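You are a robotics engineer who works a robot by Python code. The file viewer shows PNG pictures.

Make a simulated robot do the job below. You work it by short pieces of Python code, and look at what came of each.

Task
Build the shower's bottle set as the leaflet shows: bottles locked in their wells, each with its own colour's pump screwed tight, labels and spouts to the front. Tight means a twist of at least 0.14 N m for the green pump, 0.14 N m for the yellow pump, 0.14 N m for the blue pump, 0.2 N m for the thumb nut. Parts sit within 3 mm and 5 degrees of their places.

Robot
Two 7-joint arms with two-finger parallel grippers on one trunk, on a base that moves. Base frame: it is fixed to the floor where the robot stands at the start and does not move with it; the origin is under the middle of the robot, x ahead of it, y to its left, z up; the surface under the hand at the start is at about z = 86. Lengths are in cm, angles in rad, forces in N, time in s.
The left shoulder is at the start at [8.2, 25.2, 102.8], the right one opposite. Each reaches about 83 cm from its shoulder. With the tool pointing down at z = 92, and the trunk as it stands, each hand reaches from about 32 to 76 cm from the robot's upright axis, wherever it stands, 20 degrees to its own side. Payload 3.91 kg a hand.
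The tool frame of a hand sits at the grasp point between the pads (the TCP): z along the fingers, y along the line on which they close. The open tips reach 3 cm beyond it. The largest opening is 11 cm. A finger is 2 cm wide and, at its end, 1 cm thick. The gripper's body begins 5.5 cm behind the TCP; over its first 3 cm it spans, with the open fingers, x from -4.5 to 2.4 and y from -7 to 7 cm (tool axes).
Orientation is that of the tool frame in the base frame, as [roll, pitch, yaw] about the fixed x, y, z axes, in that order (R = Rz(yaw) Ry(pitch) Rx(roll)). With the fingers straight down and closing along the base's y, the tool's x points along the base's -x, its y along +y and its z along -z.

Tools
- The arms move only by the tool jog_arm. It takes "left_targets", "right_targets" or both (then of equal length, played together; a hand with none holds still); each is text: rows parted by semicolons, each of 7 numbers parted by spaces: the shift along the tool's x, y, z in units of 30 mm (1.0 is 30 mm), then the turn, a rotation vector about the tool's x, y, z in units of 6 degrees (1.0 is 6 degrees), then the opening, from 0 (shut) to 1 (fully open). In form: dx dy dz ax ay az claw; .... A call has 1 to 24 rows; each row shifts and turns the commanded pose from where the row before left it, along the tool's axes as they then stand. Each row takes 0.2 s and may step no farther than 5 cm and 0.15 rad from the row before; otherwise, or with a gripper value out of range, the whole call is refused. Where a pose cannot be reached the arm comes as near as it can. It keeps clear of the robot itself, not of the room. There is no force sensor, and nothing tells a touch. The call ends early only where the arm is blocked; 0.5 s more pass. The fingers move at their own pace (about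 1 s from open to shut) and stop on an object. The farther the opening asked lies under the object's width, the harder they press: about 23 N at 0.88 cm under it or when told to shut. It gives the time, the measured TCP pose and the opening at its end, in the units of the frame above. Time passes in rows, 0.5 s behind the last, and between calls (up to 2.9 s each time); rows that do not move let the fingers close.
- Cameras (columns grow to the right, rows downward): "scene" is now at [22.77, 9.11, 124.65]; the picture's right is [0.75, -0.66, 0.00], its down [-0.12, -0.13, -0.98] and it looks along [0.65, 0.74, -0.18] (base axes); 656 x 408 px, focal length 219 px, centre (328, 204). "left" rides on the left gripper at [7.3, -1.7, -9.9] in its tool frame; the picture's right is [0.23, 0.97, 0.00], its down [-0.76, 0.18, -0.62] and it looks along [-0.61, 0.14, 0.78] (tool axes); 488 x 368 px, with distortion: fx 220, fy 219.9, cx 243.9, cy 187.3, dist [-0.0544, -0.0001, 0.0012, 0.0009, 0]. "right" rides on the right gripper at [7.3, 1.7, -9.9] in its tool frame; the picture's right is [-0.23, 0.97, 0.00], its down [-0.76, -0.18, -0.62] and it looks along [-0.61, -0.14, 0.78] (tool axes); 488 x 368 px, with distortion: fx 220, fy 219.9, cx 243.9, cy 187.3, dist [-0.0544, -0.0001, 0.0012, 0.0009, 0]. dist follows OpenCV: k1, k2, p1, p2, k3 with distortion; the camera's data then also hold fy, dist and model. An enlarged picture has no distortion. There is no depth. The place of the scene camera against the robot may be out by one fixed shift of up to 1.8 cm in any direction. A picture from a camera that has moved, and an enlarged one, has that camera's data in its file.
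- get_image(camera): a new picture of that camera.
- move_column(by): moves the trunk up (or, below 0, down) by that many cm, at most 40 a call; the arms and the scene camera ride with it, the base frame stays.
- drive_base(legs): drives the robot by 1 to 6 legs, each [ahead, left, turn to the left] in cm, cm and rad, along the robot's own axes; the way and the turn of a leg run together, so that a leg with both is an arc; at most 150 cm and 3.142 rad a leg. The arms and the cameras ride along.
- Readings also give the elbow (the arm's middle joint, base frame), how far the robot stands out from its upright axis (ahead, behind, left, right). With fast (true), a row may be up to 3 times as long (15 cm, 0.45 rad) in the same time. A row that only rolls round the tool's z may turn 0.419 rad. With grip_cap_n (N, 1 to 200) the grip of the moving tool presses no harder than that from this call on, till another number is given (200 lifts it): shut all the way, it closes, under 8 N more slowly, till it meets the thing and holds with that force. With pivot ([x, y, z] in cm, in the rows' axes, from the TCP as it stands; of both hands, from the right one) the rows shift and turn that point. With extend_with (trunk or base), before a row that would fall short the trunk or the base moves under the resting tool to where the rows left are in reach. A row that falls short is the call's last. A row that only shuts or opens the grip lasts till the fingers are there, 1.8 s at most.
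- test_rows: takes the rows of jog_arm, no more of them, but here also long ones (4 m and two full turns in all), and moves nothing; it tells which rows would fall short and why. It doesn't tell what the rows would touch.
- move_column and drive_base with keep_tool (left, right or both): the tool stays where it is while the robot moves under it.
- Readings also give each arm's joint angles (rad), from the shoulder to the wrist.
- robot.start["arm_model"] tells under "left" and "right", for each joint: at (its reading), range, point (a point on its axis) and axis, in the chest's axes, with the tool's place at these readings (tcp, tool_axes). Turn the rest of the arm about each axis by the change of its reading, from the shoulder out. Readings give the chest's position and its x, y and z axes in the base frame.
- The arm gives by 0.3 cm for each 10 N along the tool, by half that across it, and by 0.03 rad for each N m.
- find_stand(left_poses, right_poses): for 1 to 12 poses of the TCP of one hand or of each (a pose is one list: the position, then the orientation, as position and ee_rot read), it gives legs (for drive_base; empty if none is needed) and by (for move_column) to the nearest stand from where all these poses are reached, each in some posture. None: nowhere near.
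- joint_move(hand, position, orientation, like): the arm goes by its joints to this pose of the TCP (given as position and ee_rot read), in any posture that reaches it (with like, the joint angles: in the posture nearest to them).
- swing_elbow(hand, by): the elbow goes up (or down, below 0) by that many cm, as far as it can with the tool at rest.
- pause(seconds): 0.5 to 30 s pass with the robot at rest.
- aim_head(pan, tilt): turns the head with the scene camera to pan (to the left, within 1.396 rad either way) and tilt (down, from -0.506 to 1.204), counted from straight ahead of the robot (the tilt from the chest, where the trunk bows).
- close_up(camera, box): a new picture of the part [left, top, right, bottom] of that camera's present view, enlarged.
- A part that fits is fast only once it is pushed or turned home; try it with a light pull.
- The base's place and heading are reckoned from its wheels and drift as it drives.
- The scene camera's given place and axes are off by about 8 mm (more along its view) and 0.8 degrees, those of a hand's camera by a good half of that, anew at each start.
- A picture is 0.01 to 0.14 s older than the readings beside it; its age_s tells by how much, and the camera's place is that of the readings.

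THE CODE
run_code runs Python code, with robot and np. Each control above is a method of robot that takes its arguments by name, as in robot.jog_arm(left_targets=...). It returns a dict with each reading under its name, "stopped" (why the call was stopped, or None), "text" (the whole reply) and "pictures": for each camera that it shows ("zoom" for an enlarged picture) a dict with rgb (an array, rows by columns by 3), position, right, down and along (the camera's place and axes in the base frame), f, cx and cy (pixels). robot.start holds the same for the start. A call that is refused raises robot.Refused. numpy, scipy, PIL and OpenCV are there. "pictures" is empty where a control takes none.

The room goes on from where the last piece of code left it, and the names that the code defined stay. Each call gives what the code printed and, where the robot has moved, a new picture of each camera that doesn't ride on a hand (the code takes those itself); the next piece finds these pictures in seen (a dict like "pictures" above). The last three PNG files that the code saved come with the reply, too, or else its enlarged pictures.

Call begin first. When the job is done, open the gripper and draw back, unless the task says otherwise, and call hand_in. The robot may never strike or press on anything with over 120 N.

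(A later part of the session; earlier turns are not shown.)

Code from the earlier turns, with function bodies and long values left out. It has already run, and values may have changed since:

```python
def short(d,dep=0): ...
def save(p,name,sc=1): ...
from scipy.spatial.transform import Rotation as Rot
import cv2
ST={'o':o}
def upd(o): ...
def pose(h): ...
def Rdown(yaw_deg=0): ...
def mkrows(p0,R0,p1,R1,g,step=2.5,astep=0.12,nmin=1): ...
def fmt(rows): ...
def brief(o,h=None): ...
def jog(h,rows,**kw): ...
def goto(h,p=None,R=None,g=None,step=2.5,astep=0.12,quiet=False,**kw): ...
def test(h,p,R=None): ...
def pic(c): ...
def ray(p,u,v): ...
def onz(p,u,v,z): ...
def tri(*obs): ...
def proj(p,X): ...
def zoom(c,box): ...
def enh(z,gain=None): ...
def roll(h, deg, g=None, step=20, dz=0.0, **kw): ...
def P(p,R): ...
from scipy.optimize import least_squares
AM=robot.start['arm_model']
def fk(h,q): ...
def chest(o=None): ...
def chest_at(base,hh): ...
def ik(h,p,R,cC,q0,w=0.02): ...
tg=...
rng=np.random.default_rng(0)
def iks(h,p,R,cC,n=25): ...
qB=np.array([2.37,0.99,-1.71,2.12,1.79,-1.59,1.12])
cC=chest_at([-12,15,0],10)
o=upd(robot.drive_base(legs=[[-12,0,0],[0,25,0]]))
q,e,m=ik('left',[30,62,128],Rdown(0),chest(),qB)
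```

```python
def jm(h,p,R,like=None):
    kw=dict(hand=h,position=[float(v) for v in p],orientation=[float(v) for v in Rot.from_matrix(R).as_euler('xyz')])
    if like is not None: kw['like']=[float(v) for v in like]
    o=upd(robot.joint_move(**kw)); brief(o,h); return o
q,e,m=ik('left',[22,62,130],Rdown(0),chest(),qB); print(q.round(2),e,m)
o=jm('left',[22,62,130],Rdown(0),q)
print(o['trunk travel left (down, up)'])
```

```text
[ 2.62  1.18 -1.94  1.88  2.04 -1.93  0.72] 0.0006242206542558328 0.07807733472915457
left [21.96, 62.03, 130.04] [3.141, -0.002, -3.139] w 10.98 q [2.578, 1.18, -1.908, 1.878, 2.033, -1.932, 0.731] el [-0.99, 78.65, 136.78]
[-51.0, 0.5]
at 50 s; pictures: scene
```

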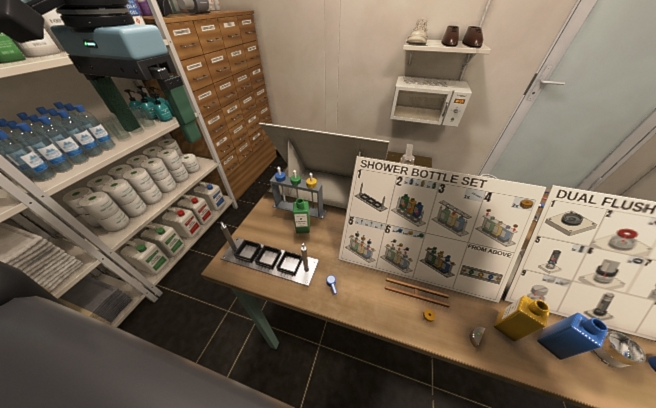

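```python
o=goto('left',[27.5,54.6,112],Rdown(0))
V=pic('left'); save(V,'l.png',2)
z=zoom('left',(120,20,370,160)); save(z,'z0.png',2)
print({k:v for k,v in z.items() if k!='rgb'}); print({k:v for k,v in V.items() if k!='rgb'})
print(o['chest position'],o['trunk travel left (down, up)'])
```

```text
left [27.78, 54.4, 111.97] [3.139, -0.002, -3.139] w 10.98 q [2.218, 1.025, -2.056, 1.991, 1.796, -1.442, 0.892] el [6.22, 76.28, 134.29]
EXTRA ["left joints allow a turn about the tool's z of: [3.84, -2.094]"]
{'position': array([ 20.32,  52.6 , 121.86]), 'right': array([-0.2306,  0.9731,  0.0026]), 'down': array([0.7615, 0.1789, 0.623 ]), 'along': array([ 0.6058,  0.1457, -0.7822]), 'f': 404.8, 'cx': 242.3, 'cy': 375.0, 'age_s': 0.021}
{'position': array([ 20.32,  52.6 , 121.86]), 'right': array([-0.2306,  0.9731,  0.0026]), 'down': array([0.7615, 0.1789, 0.623 ]), 'along': array([ 0.6058,  0.1457, -0.7822]), 'f': 220.0, 'cx': 243.9, 'cy': 187.3, 'fy': 219.9, 'dist': array([-0.0544, -0.0001,  0.0012,  0.0009,  0.    ]), 'model': 'radial', 'age_s': 0.021}
[-13.53, 23.88, 126.04] [-51.0, 0.5]
at 52 s; pictures: scene, l.png, z0.png
```

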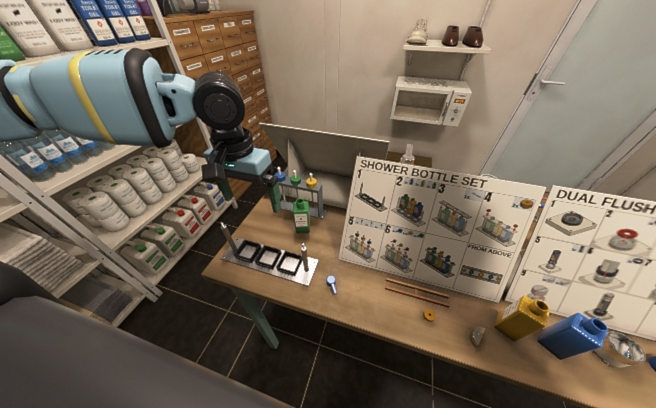

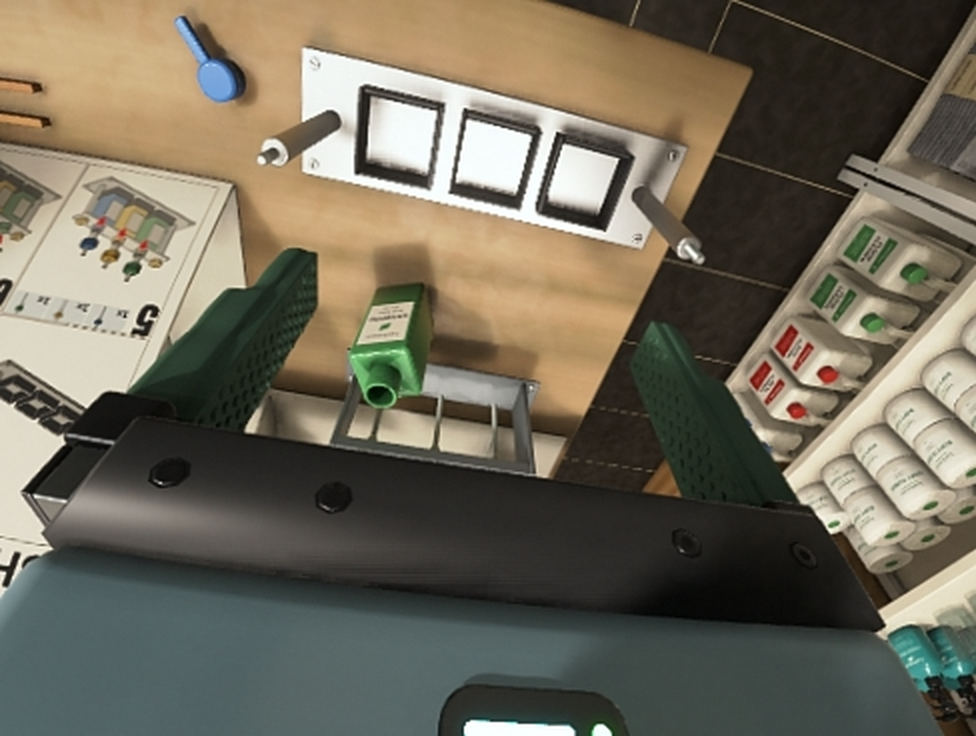

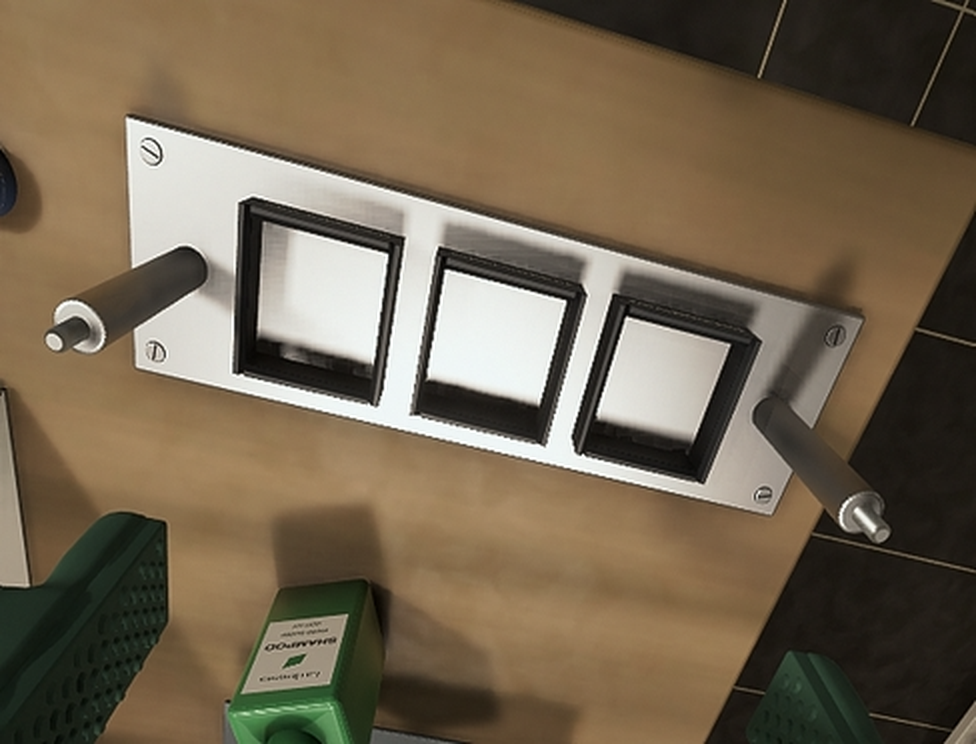

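```python
def perr(h,p,R):
    p0,R0=pose(h); return np.linalg.norm(np.array(p)-p0),np.linalg.norm(Rot.from_matrix(R0.T@R).as_rotvec())
def fine(h,p,R=None,n=3,tol=0.04,atol=0.004,quiet=False,**kw):
    if R is None:R=pose(h)[1]
    for i in range(n):
        o=goto(h,p,R,quiet=True,**kw)
        e,a=perr(h,p,R)
        if o.get('stopped') or (e<tol and a<atol) or e>1.5 or a>0.1: break
    if not quiet or e>0.3: brief(o,h); print('err',round(e,3),round(a,4),'tries',i+1)
    return o
def zat(c,V,X,half=32):
    u,v=proj(V,X)[0]
    W,H=(656,408) if c=='scene' else (488,368)
    hw=half*W/H
    u=np.clip(u,hw,W-hw);v=np.clip(v,half,H-half)
    return zoom(c,(round(u-hw),round(v-half),round(u+hw),round(v+half)))
Z=zoom('left',(120,20,370,160))
FE={}
for k,(u,v) in dict(s1=(151,151),s2=(155,352),s3=(835,336),s4=(763,495)).items(): FE[k]=onz(z,u/2,v/2,86.5)
FE['t1']=onz(z,54/2,341/2,100.5);FE['t2']=onz(z,879/2,535/2,100.5)
print(FE)
views=[]
def grab(h='left'):
    V=pic(h);d=dict(V=V,pose=pose(h),z={})
    for k,X in FE.items():
        u,v=proj(V,X)[0]
        if 5<u<483 and 5<v<363: d['z'][k]=zat(h,V,X)
    views.append(d);return d
grab()
for p_,R_ in [([27.5,54.6,122],Rdown(0)),([27.5,48,110],Rdown(50)),([27.5,54,112],Rdown(95)),([27.5,60,110],Rdown(-45)),([27.5,56,112],Rdown(-90)),([27.5,54.6,112],Rdown(-160))]:
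    o=goto('left',p_,R_,astep=0.14); o=upd(robot.pause(seconds=0.5)); grab()
    if o.get('stopped'): break
```

```text
{'s1': array([24.22507553, 41.58359111, 86.5       ]), 's2': array([30.87830872, 41.61705704, 86.5       ]), 's3': array([24.06906364, 67.88613918, 86.5       ]), 's4': array([30.68901061, 67.93632997, 86.5       ]), 't1': array([ 27.00520658,  43.61039806, 100.5       ]), 't2': array([ 26.89326049,  65.51559929, 100.5       ])}
left [27.19, 54.71, 122.13] [-3.14, 0.002, 3.135] w 10.98 q [2.395, 1.005, -1.974, 1.913, 1.969, -1.639, 0.841] el [4.64, 75.91, 137.48]
EXTRA ["left joints allow a turn about the tool's z of: [3.84, -2.269]"]
left [27.62, 48.1, 109.71] [-3.139, -0.002, -2.27] w 10.98 q [2.265, 0.845, -2.155, 2.032, 1.833, -1.281, 1.915] el [10.32, 72.6, 136.67]
EXTRA ["left joints allow a turn about the tool's z of: [4.887, -1.222]"]
left [27.35, 53.75, 112.42] [-3.137, 0.002, -1.483] w 10.98 q [2.358, 1.005, -2.162, 2.026, 1.841, -1.398, 2.56] el [6.25, 75.92, 135.71]
EXTRA ["left joints allow a turn about the tool's z of: [5.585, -0.524]"]
left [27.47, 60.2, 110.01] [3.14, 0.001, 2.354] w 10.98 q [2.227, 1.175, -2.075, 1.979, 1.73, -1.468, -0.038] el [2.86, 78.83, 131.6]
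EXTRA ["left joints allow a turn about the tool's z of: [2.967, -2.967]"]
left [27.61, 56.09, 112.01] [-3.14, -0.003, 1.567] w 10.98 q [2.229, 1.079, -2.032, 1.997, 1.784, -1.478, -0.721] el [5.46, 77.1, 133.24]
EXTRA ["left joints allow a turn about the tool's z of: [2.269, -3.84]"]
left [27.62, 54.49, 111.88] [3.136, -0.003, 0.343] w 10.98 q [2.168, 1.059, -1.96, 2.009, 1.772, -1.485, -1.897] el [6.43, 77.02, 132.57]
EXTRA ["left joints allow a turn about the tool's z of: [1.047, -4.887]"]
at 68 s; pictures: scene, 145_zoom.png, 146_zoom.png, 147_zoom.png
```

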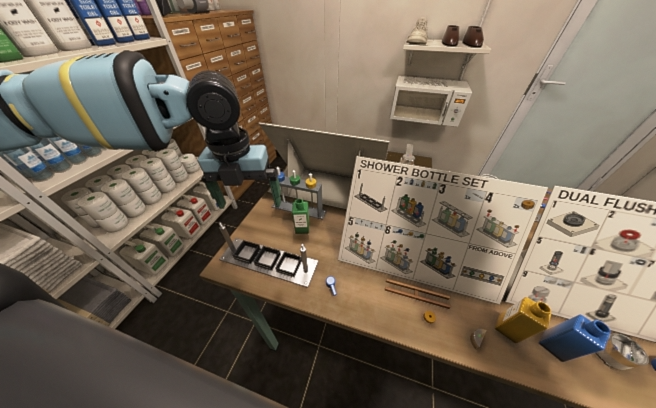

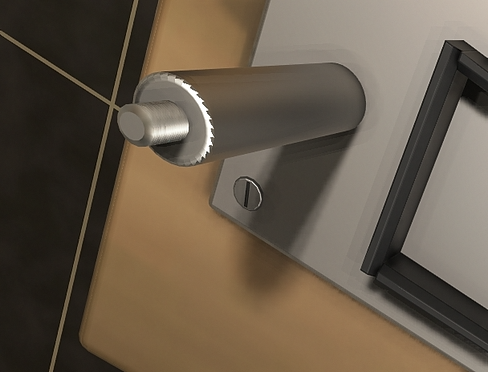

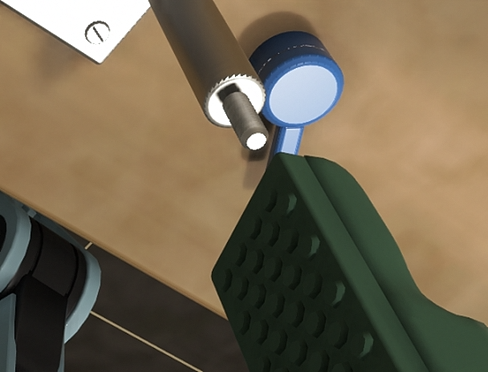

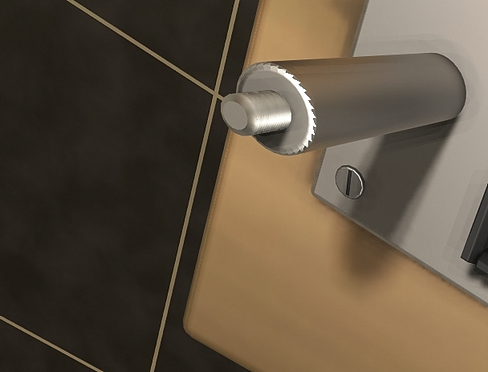

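```python
from scipy.ndimage import map_coordinates, gaussian_filter
def rect(p,c,half,res,z=None,ax=None):
    # top-down rectified patch; image up=+x, image left=+y
    n=int(round(2*half/res)); t=(np.arange(n)-(n-1)/2)*res
    gx,gy=np.meshgrid(-t,-t,indexing='ij')
    X=np.stack([c[0]+gx.ravel(),c[1]+gy.ravel(),np.full(gx.size,c[2])],1)
    uv=proj(p,X).astype(np.float32)
    return cv2.remap(p['rgb'],uv[:,0].reshape(n,n),uv[:,1].reshape(n,n),cv2.INTER_CUBIC)
def circfit(p,c,rs,half=1.5,res=0.01,srch=1.0):
    im=rect(p,c,half,res);g=gaussian_filter(np.log(im.astype(float).mean(2)+20),1.5)
    gy,gx=np.gradient(g);n=im.shape[0]
    m=np.hypot(gx,gy);cap=np.percentile(m,90)+1e-6;s=np.minimum(1,cap/(m+1e-9));gx*=s;gy*=s
    A=gx*gx-gy*gy;B=2*gx*gy;mm=np.hypot(gx,gy)+1e-9;A/=mm;B/=mm
    best=None
    for r in rs:
        rp=r/res;k=int(rp+5);yy,xx=np.mgrid[-k:k+1,-k:k+1];rr=np.hypot(xx,yy)+1e-9
        w=np.exp(-0.5*((rr-rp)/1.2)**2);w/=w.sum()
        S=cv2.filter2D(A,-1,w*(xx*xx-yy*yy)/rr**2)+cv2.filter2D(B,-1,w*2*xx*yy/rr**2)
        Y,X=np.mgrid[:n,:n];S[np.hypot(Y-(n-1)/2,X-(n-1)/2)*res>srch]=-1
        i,j=np.unravel_index(S.argmax(),S.shape)
        if best is None or S[i,j]>best[0]: best=(S[i,j],i,j,r)
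    sc,i,j,r=best
    im=im.copy();cv2.circle(im,(int(j),int(i)),int(round(r/res)),(255,0,0),1)
    return np.array([c[0]-(i-(n-1)/2)*res,c[1]-(j-(n-1)/2)*res,c[2]]),r,sc/cap,im
def montage(ims,cols,name,sz=None):
    if sz: ims=[cv2.resize(i,sz,interpolation=cv2.INTER_AREA) for i in ims]
    h,w=ims[0].shape[:2]
    while len(ims)%cols: ims=ims+[np.zeros((h,w,3),np.uint8)]
    save(np.vstack([np.hstack(ims[i:i+cols]) for i in range(0,len(ims),cols)]),name)
ims=[];obs=[]
for vi,d in enumerate(views):
    for k in FE:
        if k not in d['z']: ims.append(np.zeros((300,300,3),np.uint8));continue
        X,r,sc,im=circfit(d['z'][k],FE[k],np.arange(0.33,0.43,0.01) if k[0]=='s' else np.arange(0.17,0.23,0.01),half=2.0,srch=1.6)
        obs.append((vi,k,X,r,sc));ims.append(cv2.resize(im,(300,300)))
        print(vi,k,X.round(2),round(r,2),round(sc,2))
montage(ims,6,'m.png',(200,200))
```

```text
0 s1 [24.24 41.57 86.5 ] 0.4 0.93
0 s2 [30.87 41.6  86.5 ] 0.4 0.94
0 s3 [24.08 67.91 86.5 ] 0.4 0.94
0 s4 [30.71 67.95 86.5 ] 0.4 0.95
0 t1 [ 27.02  43.61 100.5 ] 0.18 0.98
0 t2 [ 26.89  65.6  100.5 ] 0.18 0.92
1 s1 [24.23 41.57 86.5 ] 0.4 0.93
1 s2 [30.83 41.6  86.5 ] 0.4 0.94
1 s3 [24.12 67.81 86.5 ] 0.4 0.95
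1 s4 [30.73 67.83 86.5 ] 0.4 0.96
1 t1 [ 27.15  43.41 100.5 ] 0.18 0.98
1 t2 [ 27.06  65.8  100.5 ] 0.19 0.99
2 s1 [24.25 41.79 86.5 ] 0.4 0.96
2 s2 [30.86 41.82 86.5 ] 0.4 0.96
2 s3 [24.1  68.01 86.5 ] 0.4 0.9
2 s4 [30.69 68.05 86.5 ] 0.41 0.92
2 t1 [ 27.31  42.96 100.5 ] 0.21 0.49
2 t2 [ 26.64  64.37 100.5 ] 0.22 0.37
3 s3 [23.98 68.   86.5 ] 0.4 0.93
3 s4 [30.59 68.04 86.5 ] 0.41 0.95
3 t2 [ 27.47  65.3  100.5 ] 0.18 0.59
4 s1 [24.16 41.63 86.5 ] 0.34 0.49
4 s2 [30.81 41.72 86.5 ] 0.41 0.92
4 s3 [24.09 67.87 86.5 ] 0.35 0.93
4 s4 [31.15 68.   86.5 ] 0.33 0.94
4 t1 [ 26.96  44.16 100.5 ] 0.21 0.34
4 t2 [ 26.89  66.37 100.5 ] 0.18 0.98
5 s1 [24.24 41.6  86.5 ] 0.41 0.87
5 s2 [30.86 41.64 86.5 ] 0.41 0.93
5 t1 [ 27.43  44.46 100.5 ] 0.18 0.98
6 s1 [24.19 41.63 86.5 ] 0.41 0.88
6 s2 [30.81 41.65 86.5 ] 0.41 0.92
6 s3 [24.04 67.94 86.5 ] 0.39 0.88
6 t1 [ 27.95  44.11 100.5 ] 0.18 0.96
6 t2 [ 27.82  66.06 100.5 ] 0.18 0.78
at 68 s; pictures: m.png
```

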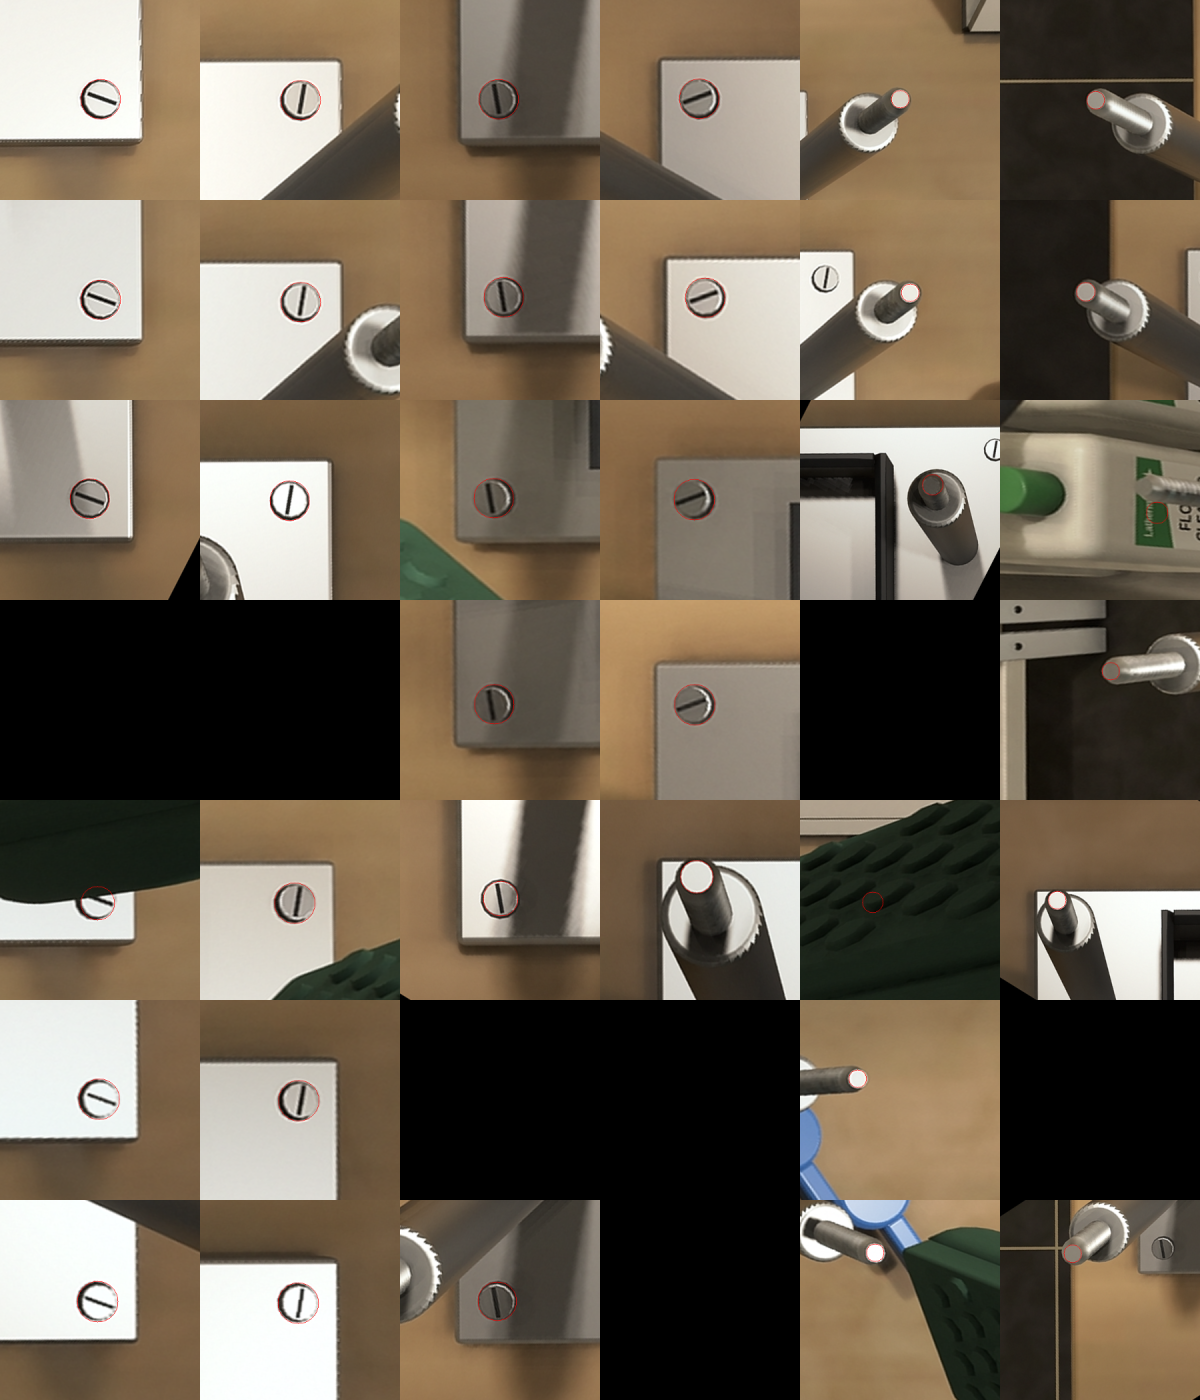

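```python
bad={(2,'t2'),(4,'s1'),(4,'s4'),(4,'t1')}
keys=list(FE)
OB=[]
for vi,k,X,r,sc in obs:
    if (vi,k) in bad: continue
    V=views[vi]['V'];C=np.stack([V['right'],V['down'],V['along']],1);d=C.T@(X-V['position'])
    OB.append((vi,keys.index(k),d[:2]/d[2]))
def camof(V,he):
    C=np.stack([V['right'],V['down'],V['along']],1)
    return V['position']+C@he[:3],C@Rot.from_rotvec(he[3:]).as_matrix()
def res(x,sp=0.05,sa=0.002,full=False):
    he=x[:6];Pn=x[6:24].reshape(6,3);dv=x[24:].reshape(-1,6);r=[]
    for vi,ki,m in OB:
        c,C=camof(views[vi]['V'],he+dv[vi]);d=C.T@(Pn[ki]-c);r+=list((d[:2]/d[2]-m)*d[2]/0.02)
    if full:return np.array(r)*0.02
    return np.r_[r,he[:3]/0.4,he[3:]/0.008,(dv[:,:3]/sp).ravel(),(dv[:,3:]/sa).ravel()]
x0=np.r_[np.zeros(6),np.array([FE[k] for k in keys]).ravel(),np.zeros(6*len(views))]
for sp,sa in((0.001,0.0001),(0.06,0.002)):
    s=least_squares(res,x0,args=(sp,sa));print(s.x[:6].round(4));print(s.x[6:24].reshape(6,3).round(2));print('rms',res(s.x,full=True).std())
    cov=np.linalg.inv(s.jac.T@s.jac);print('sd',np.sqrt(np.diag(cov))[:24].round(3))
print(s.x[24:].reshape(-1,6).round(4))
for d in views:
    p_,R_=d['pose'];V=d['V'];print((R_.T@(V['position']-p_)).round(2),(R_.T@V['along']).round(4))
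```

```text
[-0.104  -0.4063  0.4653 -0.002   0.0043 -0.0011]
[[24.29 41.76 86.31]
 [30.85 41.8  86.2 ]
 [24.05 67.78 86.29]
 [30.55 67.74 86.47]
 [27.56 43.03 98.4 ]
 [27.34 66.51 98.45]]
rms 0.03636293588964938
sd [0.027 0.24  0.302 0.001 0.001 0.001 0.02  0.019 0.393 0.021 0.019 0.392
 0.021 0.021 0.392 0.025 0.033 0.397 0.018 0.019 0.389 0.018 0.022 0.388]
[ 0.0397 -0.068  -0.0393 -0.0033 -0.0001 -0.0019]
[[24.26 41.78 86.93]
 [30.81 41.82 86.91]
 [24.09 67.78 86.91]
 [30.63 67.82 86.92]
 [27.54 43.04 98.97]
 [27.36 66.54 99.01]]
rms 0.005104601256470854
sd [0.07  0.256 0.316 0.002 0.004 0.005 0.093 0.091 0.473 0.092 0.09  0.472
 0.095 0.102 0.477 0.098 0.103 0.481 0.079 0.072 0.427 0.083 0.08  0.429]
[[ 0.0081  0.014   0.0784  0.0006  0.0007  0.0009]
 [ 0.0527 -0.0136 -0.01   -0.      0.0017 -0.0006]
 [ 0.0021 -0.0041 -0.0611 -0.0005 -0.0006  0.0001]
 [-0.0294 -0.0368  0.001   0.0007 -0.001   0.    ]
 [-0.0056  0.0385 -0.0476 -0.0009 -0.0007 -0.0006]
 [-0.0192  0.0031 -0.0018  0.0002 -0.0004  0.0002]
 [-0.0079 -0.0027  0.0402 -0.0003  0.0002 -0.0002]]
[ 7.48 -1.76 -9.88] [-0.6077  0.1421  0.7814]
[ 7.4  -1.81 -9.77] [-0.608   0.1414  0.7812]
[ 7.32 -1.62 -9.87] [-0.6081  0.1424  0.7811]
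[ 7.05 -1.64 -9.86] [-0.6066  0.1418  0.7823]
[ 7.35 -1.72 -9.74] [-0.6062  0.1404  0.7827]
[ 7.31 -1.63 -9.78] [-0.608   0.1383  0.7818]
[ 7.28 -1.71 -9.94] [-0.6073  0.1398  0.7821]
at 68 s; pictures: none, as the robot has not moved
```

```python
for k,X in zip(keys,s.x[6:24].reshape(6,3)): FE[k]=X-np.array([0,0,0.4])
def Rb(ax,deg): return Rot.from_euler(ax,deg,degrees=True).as_matrix()
o=goto('left',[27.5,54.6,113],Rdown(0),astep=0.14,quiet=True)
for p_,R_ in [([17,54,111],Rb('y',-30)@Rdown(0)),([27.5,70,112],Rb('x',-35)@Rdown(0)),([27.5,42,112],Rb('x',30)@Rdown(0)),([36,54,113],Rb('y',22)@Rdown(0)),([27.5,54.6,107],Rdown(0))]:
    t=test('left',p_,R_)
    if 'every row' not in t['text']: continue
    o=goto('left',p_,R_,astep=0.14); o=upd(robot.pause(seconds=0.5)); grab()
    if o.get('stopped'): break
ims=[]
for vi,d in enumerate(views):
    if vi<7: continue
    for k in FE:
        if k not in d['z']: ims.append(np.zeros((300,300,3),np.uint8));continue
        X,r,sc,im=circfit(d['z'][k],FE[k],np.arange(0.38,0.43,0.01) if k[0]=='s' else np.arange(0.19,0.23,0.01),half=1.5,srch=1.0)
        obs.append((vi,k,X,r,sc));ims.append(cv2.resize(im,(300,300)))
        print(vi,k,X.round(2),round(r,2),round(sc,2))
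montage(ims,6,'m.png',(200,200))
```

```text
left hand would fall short: row 3, 4 (row 3: joint 4 at its end (1 is at the shoulder); short by 0.6 cm and 0.035 rad; the last pose is in reach with the trunk moved by -20.0 cm; with extend_with the robot looks for a place from which the rows are in reach)
every row is in reach
left [27.76, 69.83, 111.82] [-2.529, 0.0, 3.138] w 10.98 q [2.133, 1.398, -2.016, 1.532, 2.253, -1.484, 0.08] el [-2.94, 81.39, 128.33]
EXTRA ["left joints allow a turn about the tool's z of: [3.142, -2.967]"]
every row is in reach
left [27.61, 42.12, 112.24] [2.615, -0.003, -3.14] w 10.98 q [2.253, 0.377, -2.119, 1.895, 1.843, -1.642, 1.314] el [17.13, 59.11, 140.79]
EXTRA ["left joints allow a turn about the tool's z of: [4.363, -1.92]"]
every row is in reach
left [36.01, 53.91, 112.36] [-3.139, -0.377, -3.142] w 10.98 q [2.061, 0.663, -2.042, 1.302, 2.105, -1.735, 0.55] el [15.63, 67.76, 134.01]
EXTRA ["left joints allow a turn about the tool's z of: [3.665, -2.618]"]
every row is in reach
left [27.44, 54.71, 107.71] [3.136, -0.008, 3.14] w 10.98 q [2.173, 1.035, -2.11, 2.012, 1.728, -1.361, 0.899] el [6.78, 76.23, 133.0]
EXTRA ["left joints allow a turn about the tool's z of: [3.84, -2.094]"]
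7 s1 [24.31 41.56 86.53] 0.41 0.78
7 s2 [30.91 41.63 86.51] 0.4 0.75
7 s3 [24.21 67.86 86.51] 0.4 0.93
7 s4 [30.81 67.89 86.52] 0.4 0.93
7 t1 [27.73 42.59 98.57] 0.2 0.98
7 t2 [27.64 66.52 98.61] 0.2 0.97
8 s1 [24.24 41.67 86.53] 0.39 0.91
8 s2 [30.87 41.72 86.51] 0.4 0.93
8 s3 [24.05 67.98 86.51] 0.41 0.71
8 s4 [30.7  68.03 86.52] 0.41 0.85
8 t1 [27.6  43.06 98.57] 0.2 0.97
8 t2 [27.43 66.98 98.61] 0.2 0.37
9 s1 [24.17 41.69 86.53] 0.4 0.89
9 s2 [30.78 41.72 86.51] 0.4 0.89
9 s3 [24.04 67.98 86.51] 0.4 0.94
9 s4 [30.67 68.01 86.52] 0.4 0.95
9 t1 [27.44 42.89 98.57] 0.2 0.98
9 t2 [27.34 66.8  98.61] 0.2 0.66
10 s1 [24.21 41.76 86.53] 0.4 0.89
10 s2 [30.84 41.78 86.51] 0.4 0.93
10 s3 [24.1  68.06 86.51] 0.4 0.93
10 s4 [30.74 68.09 86.52] 0.4 0.94
10 t1 [27.63 42.91 98.57] 0.2 0.96
10 t2 [27.53 66.89 98.61] 0.2 0.82
at 83 s; pictures: scene, m.png
```

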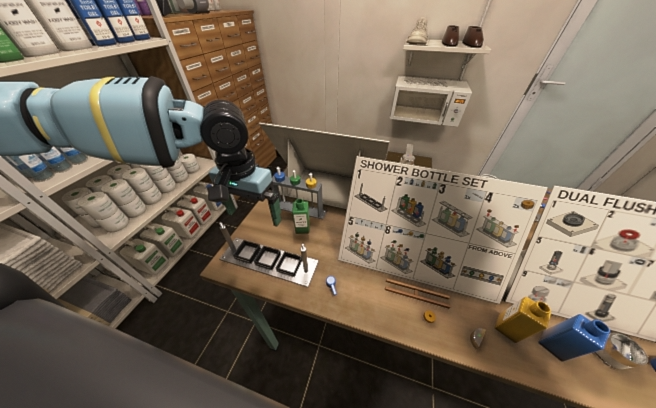

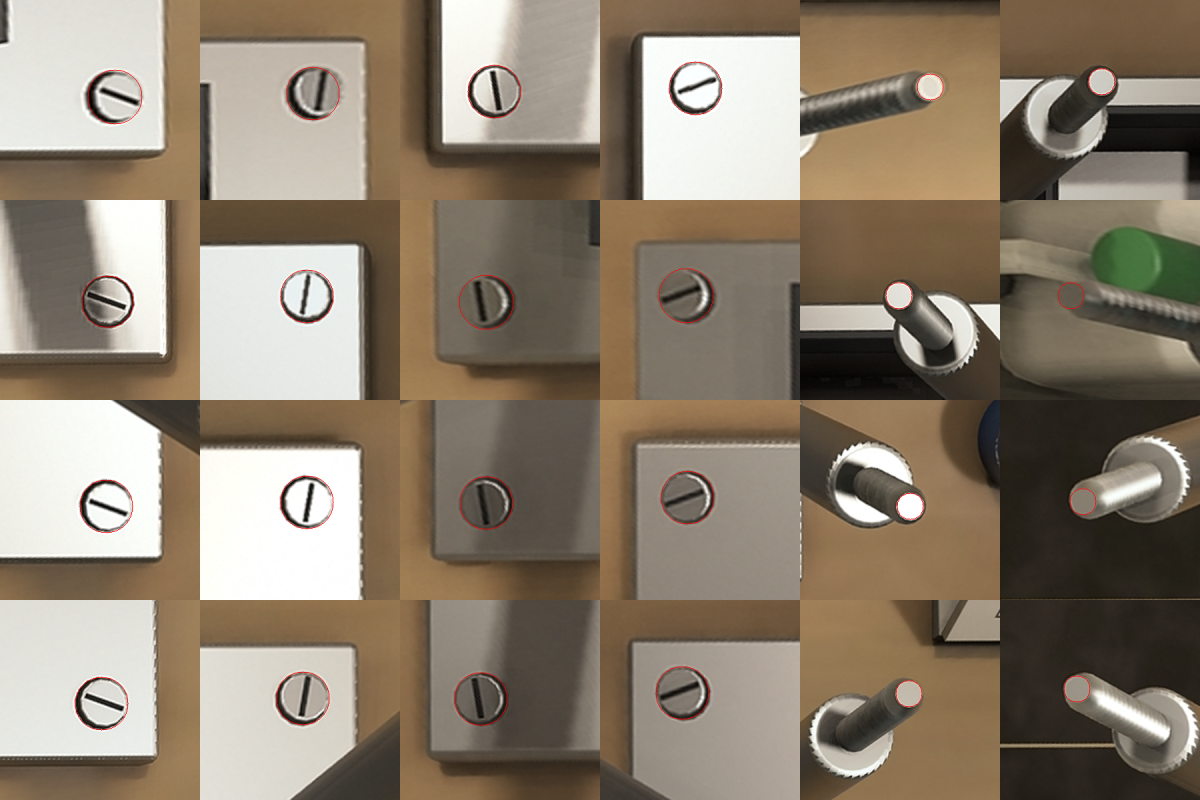

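```python
OB=[]
for vi,k,X,r,sc in obs:
    if (vi,k) in bad: continue
    V=views[vi]['V'];C=np.stack([V['right'],V['down'],V['along']],1);d=C.T@(X-V['position'])
    OB.append((vi,keys.index(k),d[:2]/d[2]))
x0=np.r_[np.zeros(6),np.array([FE[k] for k in keys]).ravel(),np.zeros(6*len(views))]
for sp,sa in((0.001,0.0001),(0.05,0.0012)):
    s=least_squares(res,x0,args=(sp,sa));print(s.x[:6].round(4));print(s.x[6:24].reshape(6,3).round(2));print('rms',res(s.x,full=True).std())
    cov=np.linalg.inv(s.jac.T@s.jac);print('sd',np.sqrt(np.diag(cov))[:24].round(3))
print(s.x[24:].reshape(-1,6).round(4))
Cs=[]
for d in views:
    p_,R_=d['pose'];V=d['V'];Cs.append(R_.T@np.stack([V['right'],V['down'],V['along']],1))
CT=Rot.from_matrix(np.array(Cs)).mean().as_matrix();print(CT.T.round(4))
for d in views:
    p_,R_=d['pose'];V=d['V'];Rc=np.stack([V['right'],V['down'],V['along']],1)@CT.T
    print(p_,(V['position']-Rc@np.array([7.3,-1.7,-9.9])).round(2),Rot.from_matrix(R_.T@Rc).as_rotvec().round(4))
```

```text
[-0.0659 -0.1232  0.09   -0.0016  0.0014  0.0021]
[[24.22 41.75 86.62]
 [30.79 41.78 86.58]
 [24.1  67.84 86.69]
 [30.66 67.86 86.71]
 [27.51 43.01 98.78]
 [27.39 66.55 98.88]]
rms 0.04316293834810368
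sd [0.02  0.02  0.033 0.    0.001 0.001 0.014 0.015 0.022 0.014 0.015 0.021
 0.015 0.017 0.022 0.016 0.019 0.024 0.013 0.015 0.02  0.013 0.016 0.02 ]
[ 0.0907 -0.1178  0.0524 -0.0019 -0.0043  0.0034]
[[24.16 41.76 86.66]
 [30.74 41.75 86.64]
 [24.16 67.87 86.64]
 [30.73 67.87 86.65]
 [27.45 43.03 98.82]
 [27.44 66.58 98.84]]
rms 0.006616189131503066
sd [0.033 0.07  0.135 0.001 0.001 0.001 0.037 0.056 0.079 0.035 0.056 0.079
 0.038 0.057 0.079 0.036 0.057 0.08  0.031 0.05  0.079 0.031 0.052 0.079]
[[ 0.0219  0.0062  0.0708  0.0003  0.0004  0.0009]
 [ 0.0663  0.0087 -0.0263 -0.0002  0.0015 -0.0004]
 [ 0.0263 -0.0126 -0.0808  0.0001 -0.0004  0.0004]
 [-0.0372 -0.0288 -0.006   0.0005 -0.0007  0.    ]
 [ 0.0128  0.0516 -0.0429 -0.0008 -0.0001 -0.0002]
 [-0.0196  0.0065 -0.0095  0.0002 -0.0002  0.0001]
 [-0.0115  0.0013  0.0334 -0.0003 -0.      0.    ]
 [ 0.0119 -0.0542 -0.0315  0.0006  0.0002  0.0005]
 [ 0.0074 -0.0076  0.0493 -0.0005 -0.0002  0.0008]
 [-0.0233  0.0156  0.0374  0.0001  0.0004 -0.0005]
 [-0.0536  0.0116  0.0069 -0.     -0.0008 -0.0015]]
[[ 0.2264  0.974   0.    ]
 [-0.7618  0.1771 -0.6232]
 [-0.607   0.1411  0.7821]]
[ 27.78  54.4  111.97] [ 27.61  54.36 111.96] [ 0.0001 -0.0013 -0.0017]
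[ 27.2  54.7 122.1] [ 27.11  54.6  121.98] [-0.002 -0.001  0.002]
[ 27.6   48.12 109.71] [ 27.53  48.18 109.69] [-0.0004 -0.0017 -0.0016]
[ 27.35  53.76 112.4 ] [ 27.26  54.   112.35] [-0.      0.0003 -0.0011]
[ 27.47  60.19 110.02] [ 27.4   60.21 109.85] [-0.0001  0.0011  0.0013]
[ 27.61  56.07 112.02] [ 27.64  56.07 111.9 ] [ 0.0013 -0.0009  0.0029]
[ 27.63  54.5  111.9 ] [ 27.59  54.51 111.94] [ 0.0013 -0.0004  0.0004]
[ 27.72  69.84 111.84] [ 27.74  69.85 111.84] [ 0.0015  0.0003 -0.0007]
[ 27.6   42.17 112.24] [ 27.39  42.09 112.29] [-0.0005  0.0007 -0.0013]
[ 36.    53.9  112.34] [ 35.77  53.99 112.4 ] [ 0.0012  0.0023 -0.0003]
[ 27.49  54.68 107.71] [ 27.44  54.84 107.69] [-0.0025  0.0004  0.0002]
at 83 s; pictures: none, as the robot has not moved
```

```python
HE={'left':s.x[:6].copy()}
for k,X in zip(keys,s.x[6:24].reshape(6,3)): FE[k]=X.copy()
RACK0={k:v.copy() for k,v in FE.items()}
OFF={'left':np.mean([ (np.stack([d['V']['right'],d['V']['down'],d['V']['along']],1)@CT.T).T@(d['V']['position']-d['pose'][0]) for d in views],0)};print(OFF)
OFF['left']=np.array([7.3,-1.7,-9.87]);OFF['right']=np.array([7.3,1.7,-9.87])
CTs={'left':CT,'right':np.diag([1,-1,1.])@CT@np.diag([-1,1,1.])}
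def calp(p,c):
    p=dict(p)
    if c in CTs:
        C=np.stack([p['right'],p['down'],p['along']],1);U,_,Vt=np.linalg.svd(C);C=U@Vt;Rt=C@CTs[c].T
        p['R']=Rt;p['tcp']=np.array(p['position'])-Rt@OFF[c]
        if c in HE:
            p['position']=np.array(p['position'])+C@HE[c][:3];C=C@Rot.from_rotvec(HE[c][3:]).as_matrix()
        p['right'],p['down'],p['along']=C.T
    return p
def pic(c): return calp(robot.get_image(camera=c)['pictures'][c],c)
def zoom(c,box):
    z=robot.close_up(camera=c,box=[int(b) for b in box])['pictures']
    return calp(z['zoom'],c)
def pose(h):
    p=pic(h); return p['tcp'],p['R']
def topview(p,c,half,res,name=None,grid=1.0,marks=()):
    im=rect(p,c,half,res).copy();n=im.shape[0]
    if grid:
        for x in np.arange(np.ceil((c[0]-half)/grid)*grid,c[0]+half,grid):
            i=int(round((n-1)/2-(x-c[0])/res));cv2.line(im,(0,i),(12,i),(255,0,255),1);cv2.putText(im,'%g'%x,(14,i+4),0,0.4,(255,0,255),1)
            for y in np.arange(np.ceil((c[1]-half)/grid)*grid,c[1]+half,grid):
                j=int(round((n-1)/2-(y-c[1])/res));cv2.circle(im,(j,i),1,(255,0,255),-1)
        for y in np.arange(np.ceil((c[1]-half)/grid)*grid,c[1]+half,grid):
            j=int(round((n-1)/2-(y-c[1])/res));cv2.line(im,(j,0),(j,12),(255,0,255),1);cv2.putText(im,'%g'%y,(j-10,24),0,0.4,(255,0,255),1)
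    if name: save(im,name)
    return im
V=pic('left');print(V['tcp'],ST['o']['left_position'])
Za=zat('left',V,[27.45,54.8,88],half=45);save(Za,'z0.png',2)
o=goto('left',[34,51,110],Rdown(0))
V=pic('left');Zg=zat('left',V,[41.6,49.8,94],half=60);save(Zg,'z1.png',2)
Zb=zat('left',V,[28.45,54.8,88],half=45);save(Zb,'z2.png',2)
```

```text
{'left': array([ 7.34714062, -1.68137462, -9.86225952])}
[ 27.44015093  54.8376467  107.71518961] [27.49, 54.68, 107.71]
left [33.84, 50.86, 109.92] [-3.139, 0.0, 3.14] w 10.98 q [2.14, 0.826, -2.054, 1.772, 1.824, -1.361, 0.85] el [11.65, 71.71, 134.52]
EXTRA ["left joints allow a turn about the tool's z of: [3.84, -2.269]"]
at 84 s; pictures: scene, z0.png, z1.png, z2.png
```

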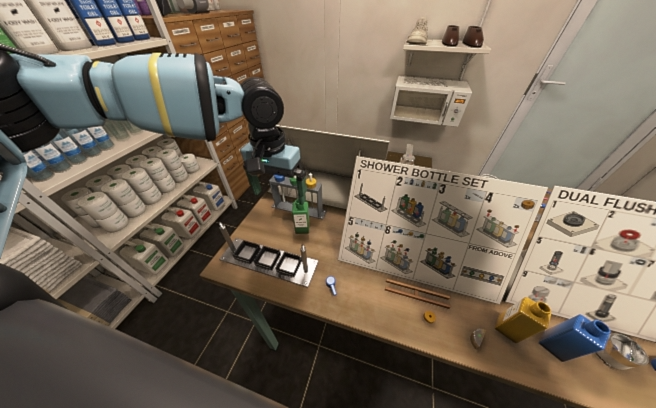

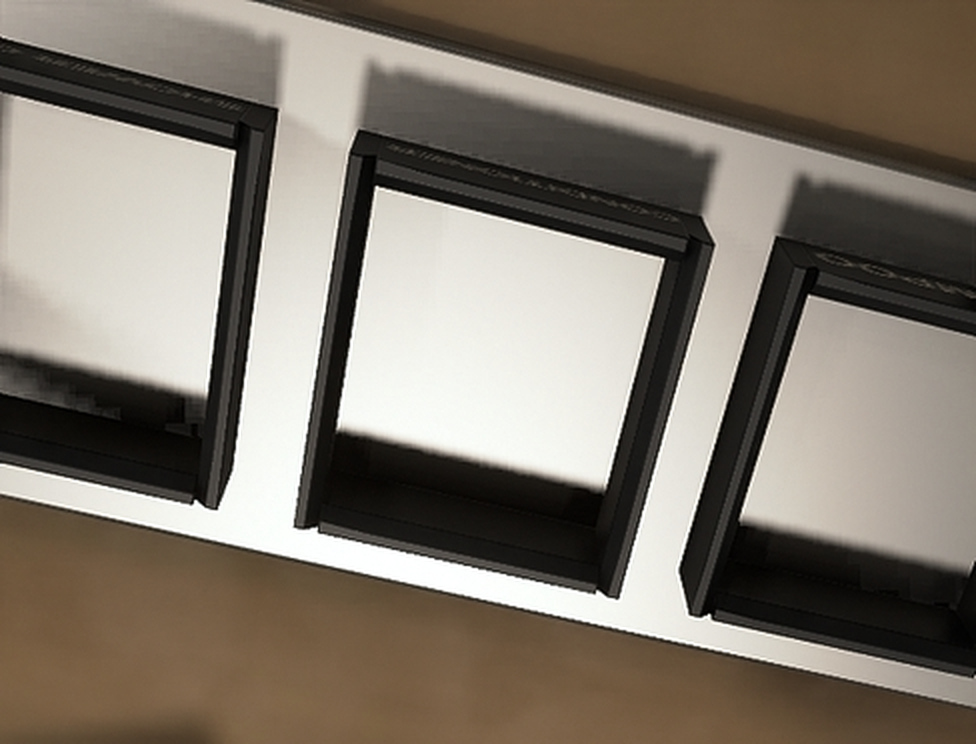

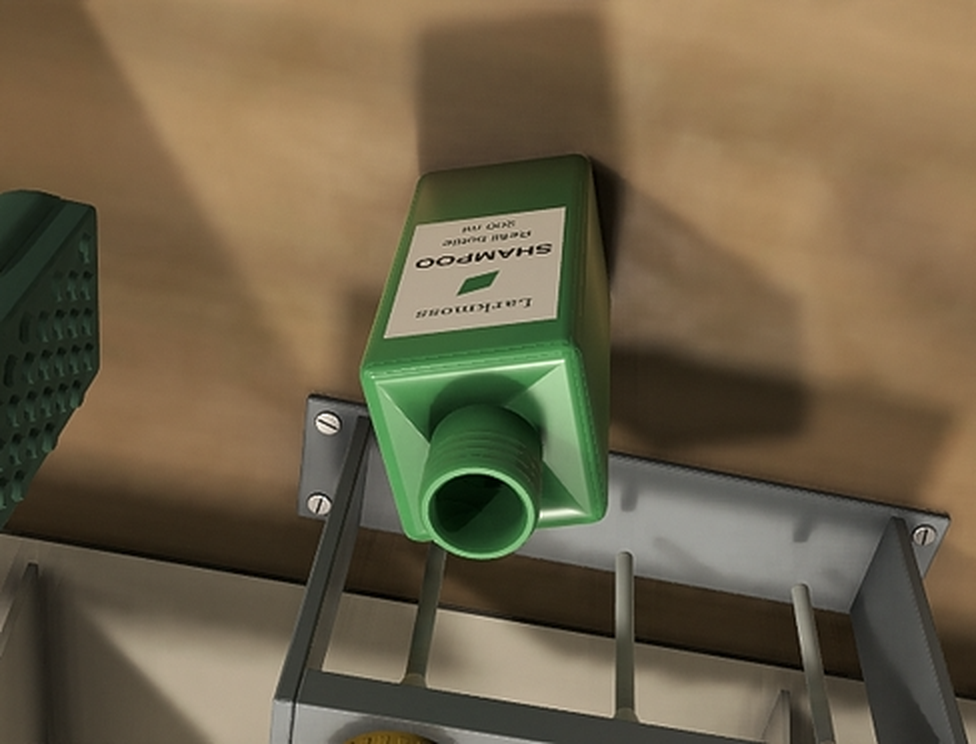

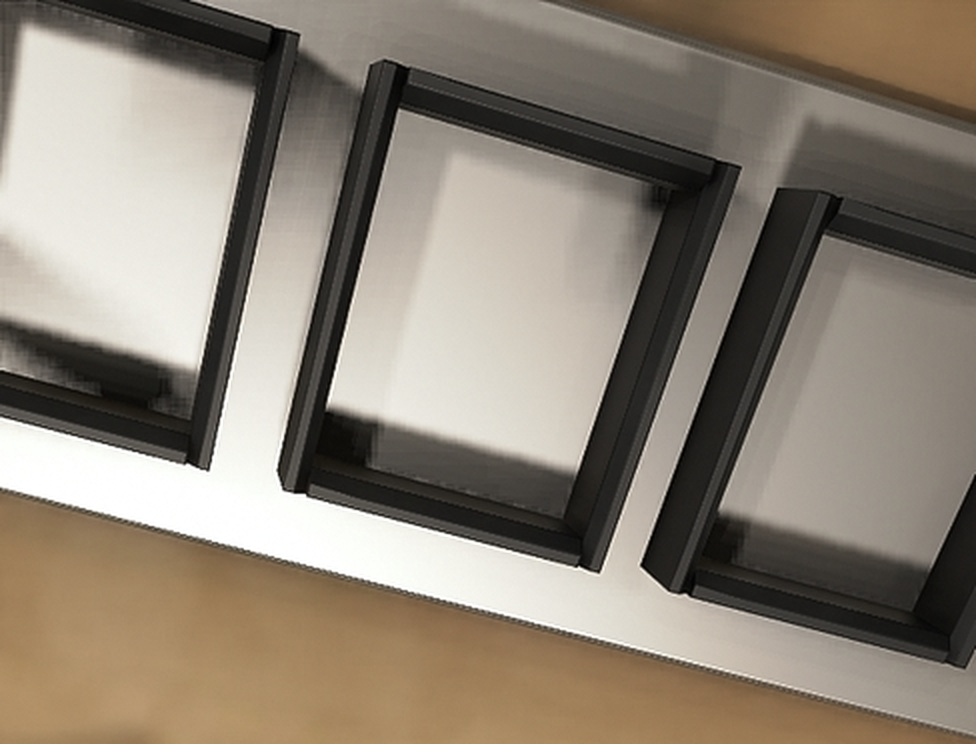

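```python
def T2(*obs): return tri(*[(p,u/2,v/2) for p,u,v in obs])
for a,b in zip([(350,153),(714,245),(619,598),(295,528)],[(371,65),(741,168),(601,573),(283,490)]): print(T2((Za,*a),(Zb,*b)))
print('floor',[onz(Zb,u/2,v/2,86.5).round(2) for u,v in[(399,108),(566,523)]],[onz(Za,u/2,v/2,86.5).round(2) for u,v in[(375,187),(664,260),(596,525)]])
o=goto('left',[43,50,111],Rdown(20))
V=pic('left');Zg2=zat('left',V,[41.6,49.8,94],half=60);save(Zg2,'z1.png',2)
save(V,'l.png',2)
```

```text
(array([24.9 , 52.03, 87.04]), [0.07, 0.07])
(array([24.81, 57.8 , 87.78]), [0.02, 0.02])
(array([30.48, 57.81, 87.84]), [0.01, 0.01])
(array([30.5 , 52.11, 87.8 ]), [0.03, 0.03])
floor [array([25.23, 52.6 , 86.5 ]), array([30.03, 57.25, 86.5 ])] [array([25.39, 52.53, 86.5 ]), array([25.4 , 57.29, 86.5 ]), array([29.77, 57.29, 86.5 ])]
left [43.26, 50.18, 111.04] [-3.139, -0.003, -2.792] w 10.98 q [2.046, 0.59, -2.019, 1.29, 1.915, -1.41, 0.96] el [16.74, 65.32, 133.73]
EXTRA ["left joints allow a turn about the tool's z of: [4.014, -2.094]"]
at 85 s; pictures: scene, z1.png, l.png
```

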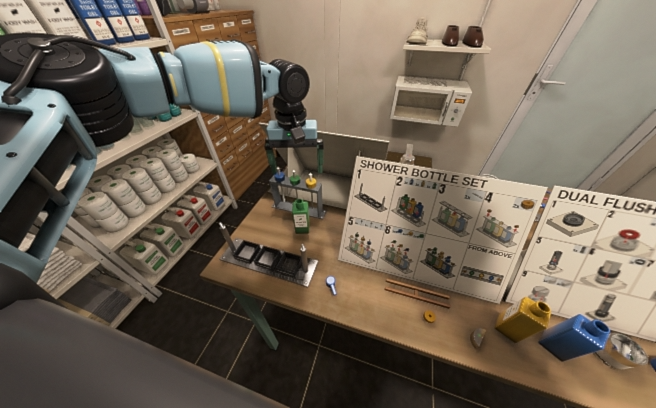

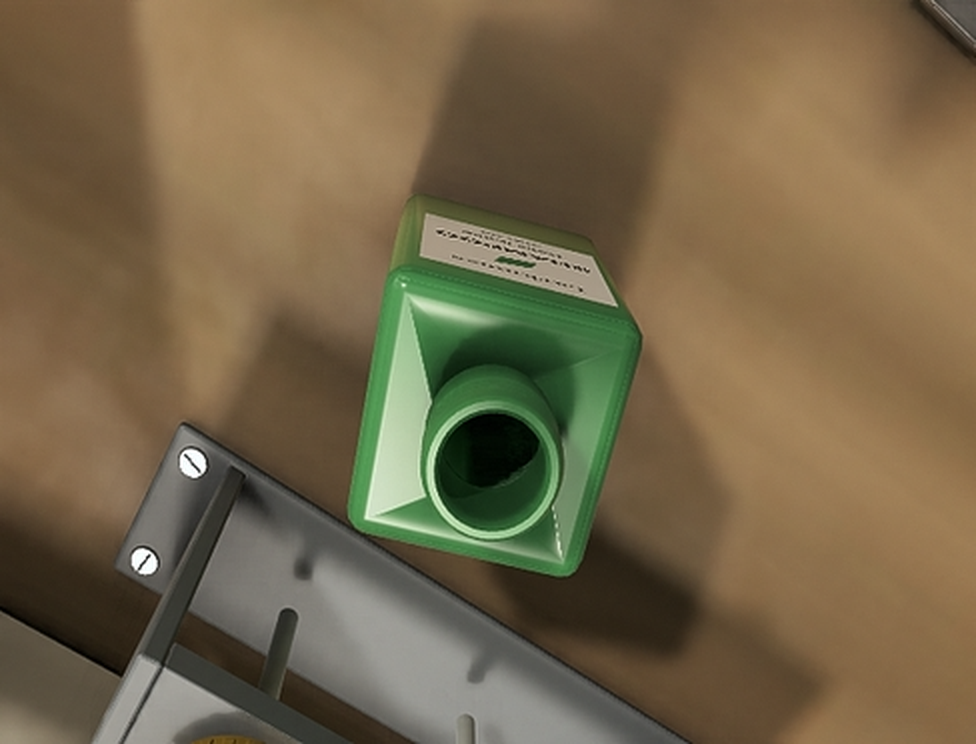

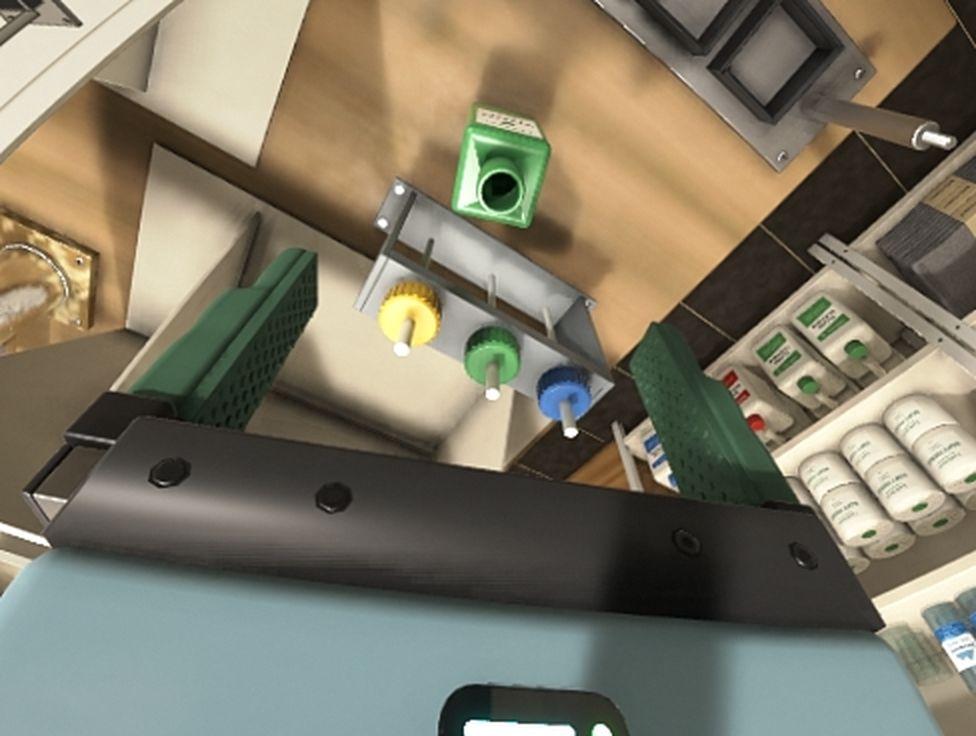

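```python
N,e=T2((Zg,478,512),(Zg2,492,470));print('neck top',N,e)
for a,b in zip([(373,378),(565,359),(591,519)],[(408,294),(619,346),(563,564)]): print(T2((Zg,*a),(Zg2,*b)))
print('label',[T2((Zg,*a),(Zg2,*b)) for a,b in zip([(385,337),(557,318)],[(419,256),(617,308)])])
print('bottom',T2((Zg,420,177),(Zg2,410,198)),onz(Zg,210,88,86.1),onz(Zg,294,77.5,86.1))
X,r,sc,im=circfit(Zg2,N,np.arange(1.05,1.3,0.02),half=2,srch=0.4);print(X,r,sc)
X,r,sc,im=circfit(Zg2,N,np.arange(0.8,1.04,0.02),half=2,srch=0.4);print(X,r,sc)
topview(Zg2,[N[0],N[1],95.7],5,0.0125,'t.png')
PV=pic('left')
print('stems',[onz(PV,u/2,v/2,104).round(1) for u,v in[(402,349),(492,394),(570,431)]])
```

```text
neck top [41.79 49.91 98.69] [0.01, 0.01]
(array([40.67, 47.47, 96.41]), [0.05, 0.05])
(array([39.41, 51.06, 96.32]), [0.04, 0.04])
(array([42.94, 52.36, 96.63]), [0.03, 0.03])
label [(array([40.25, 47.45, 95.4 ]), [0.02, 0.02]), (array([39.03, 50.81, 95.44]), [0.02, 0.02])]
bottom (array([40.56, 47.15, 86.38]), [0.01, 0.01]) [40.65988839 47.1405933  86.1       ] [39.14003384 51.30417238 86.1       ]
[41.805 49.905 98.69 ] 1.11 0.8945036349716732
[41.805 49.905 98.69 ] 0.9800000000000002 0.9568175025019032
stems [array([ 49.1,  49.1, 104. ]), array([ 49.1,  54.2, 104. ]), array([ 49.1,  59.2, 104. ])]
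at 85 s; pictures: t.png
```

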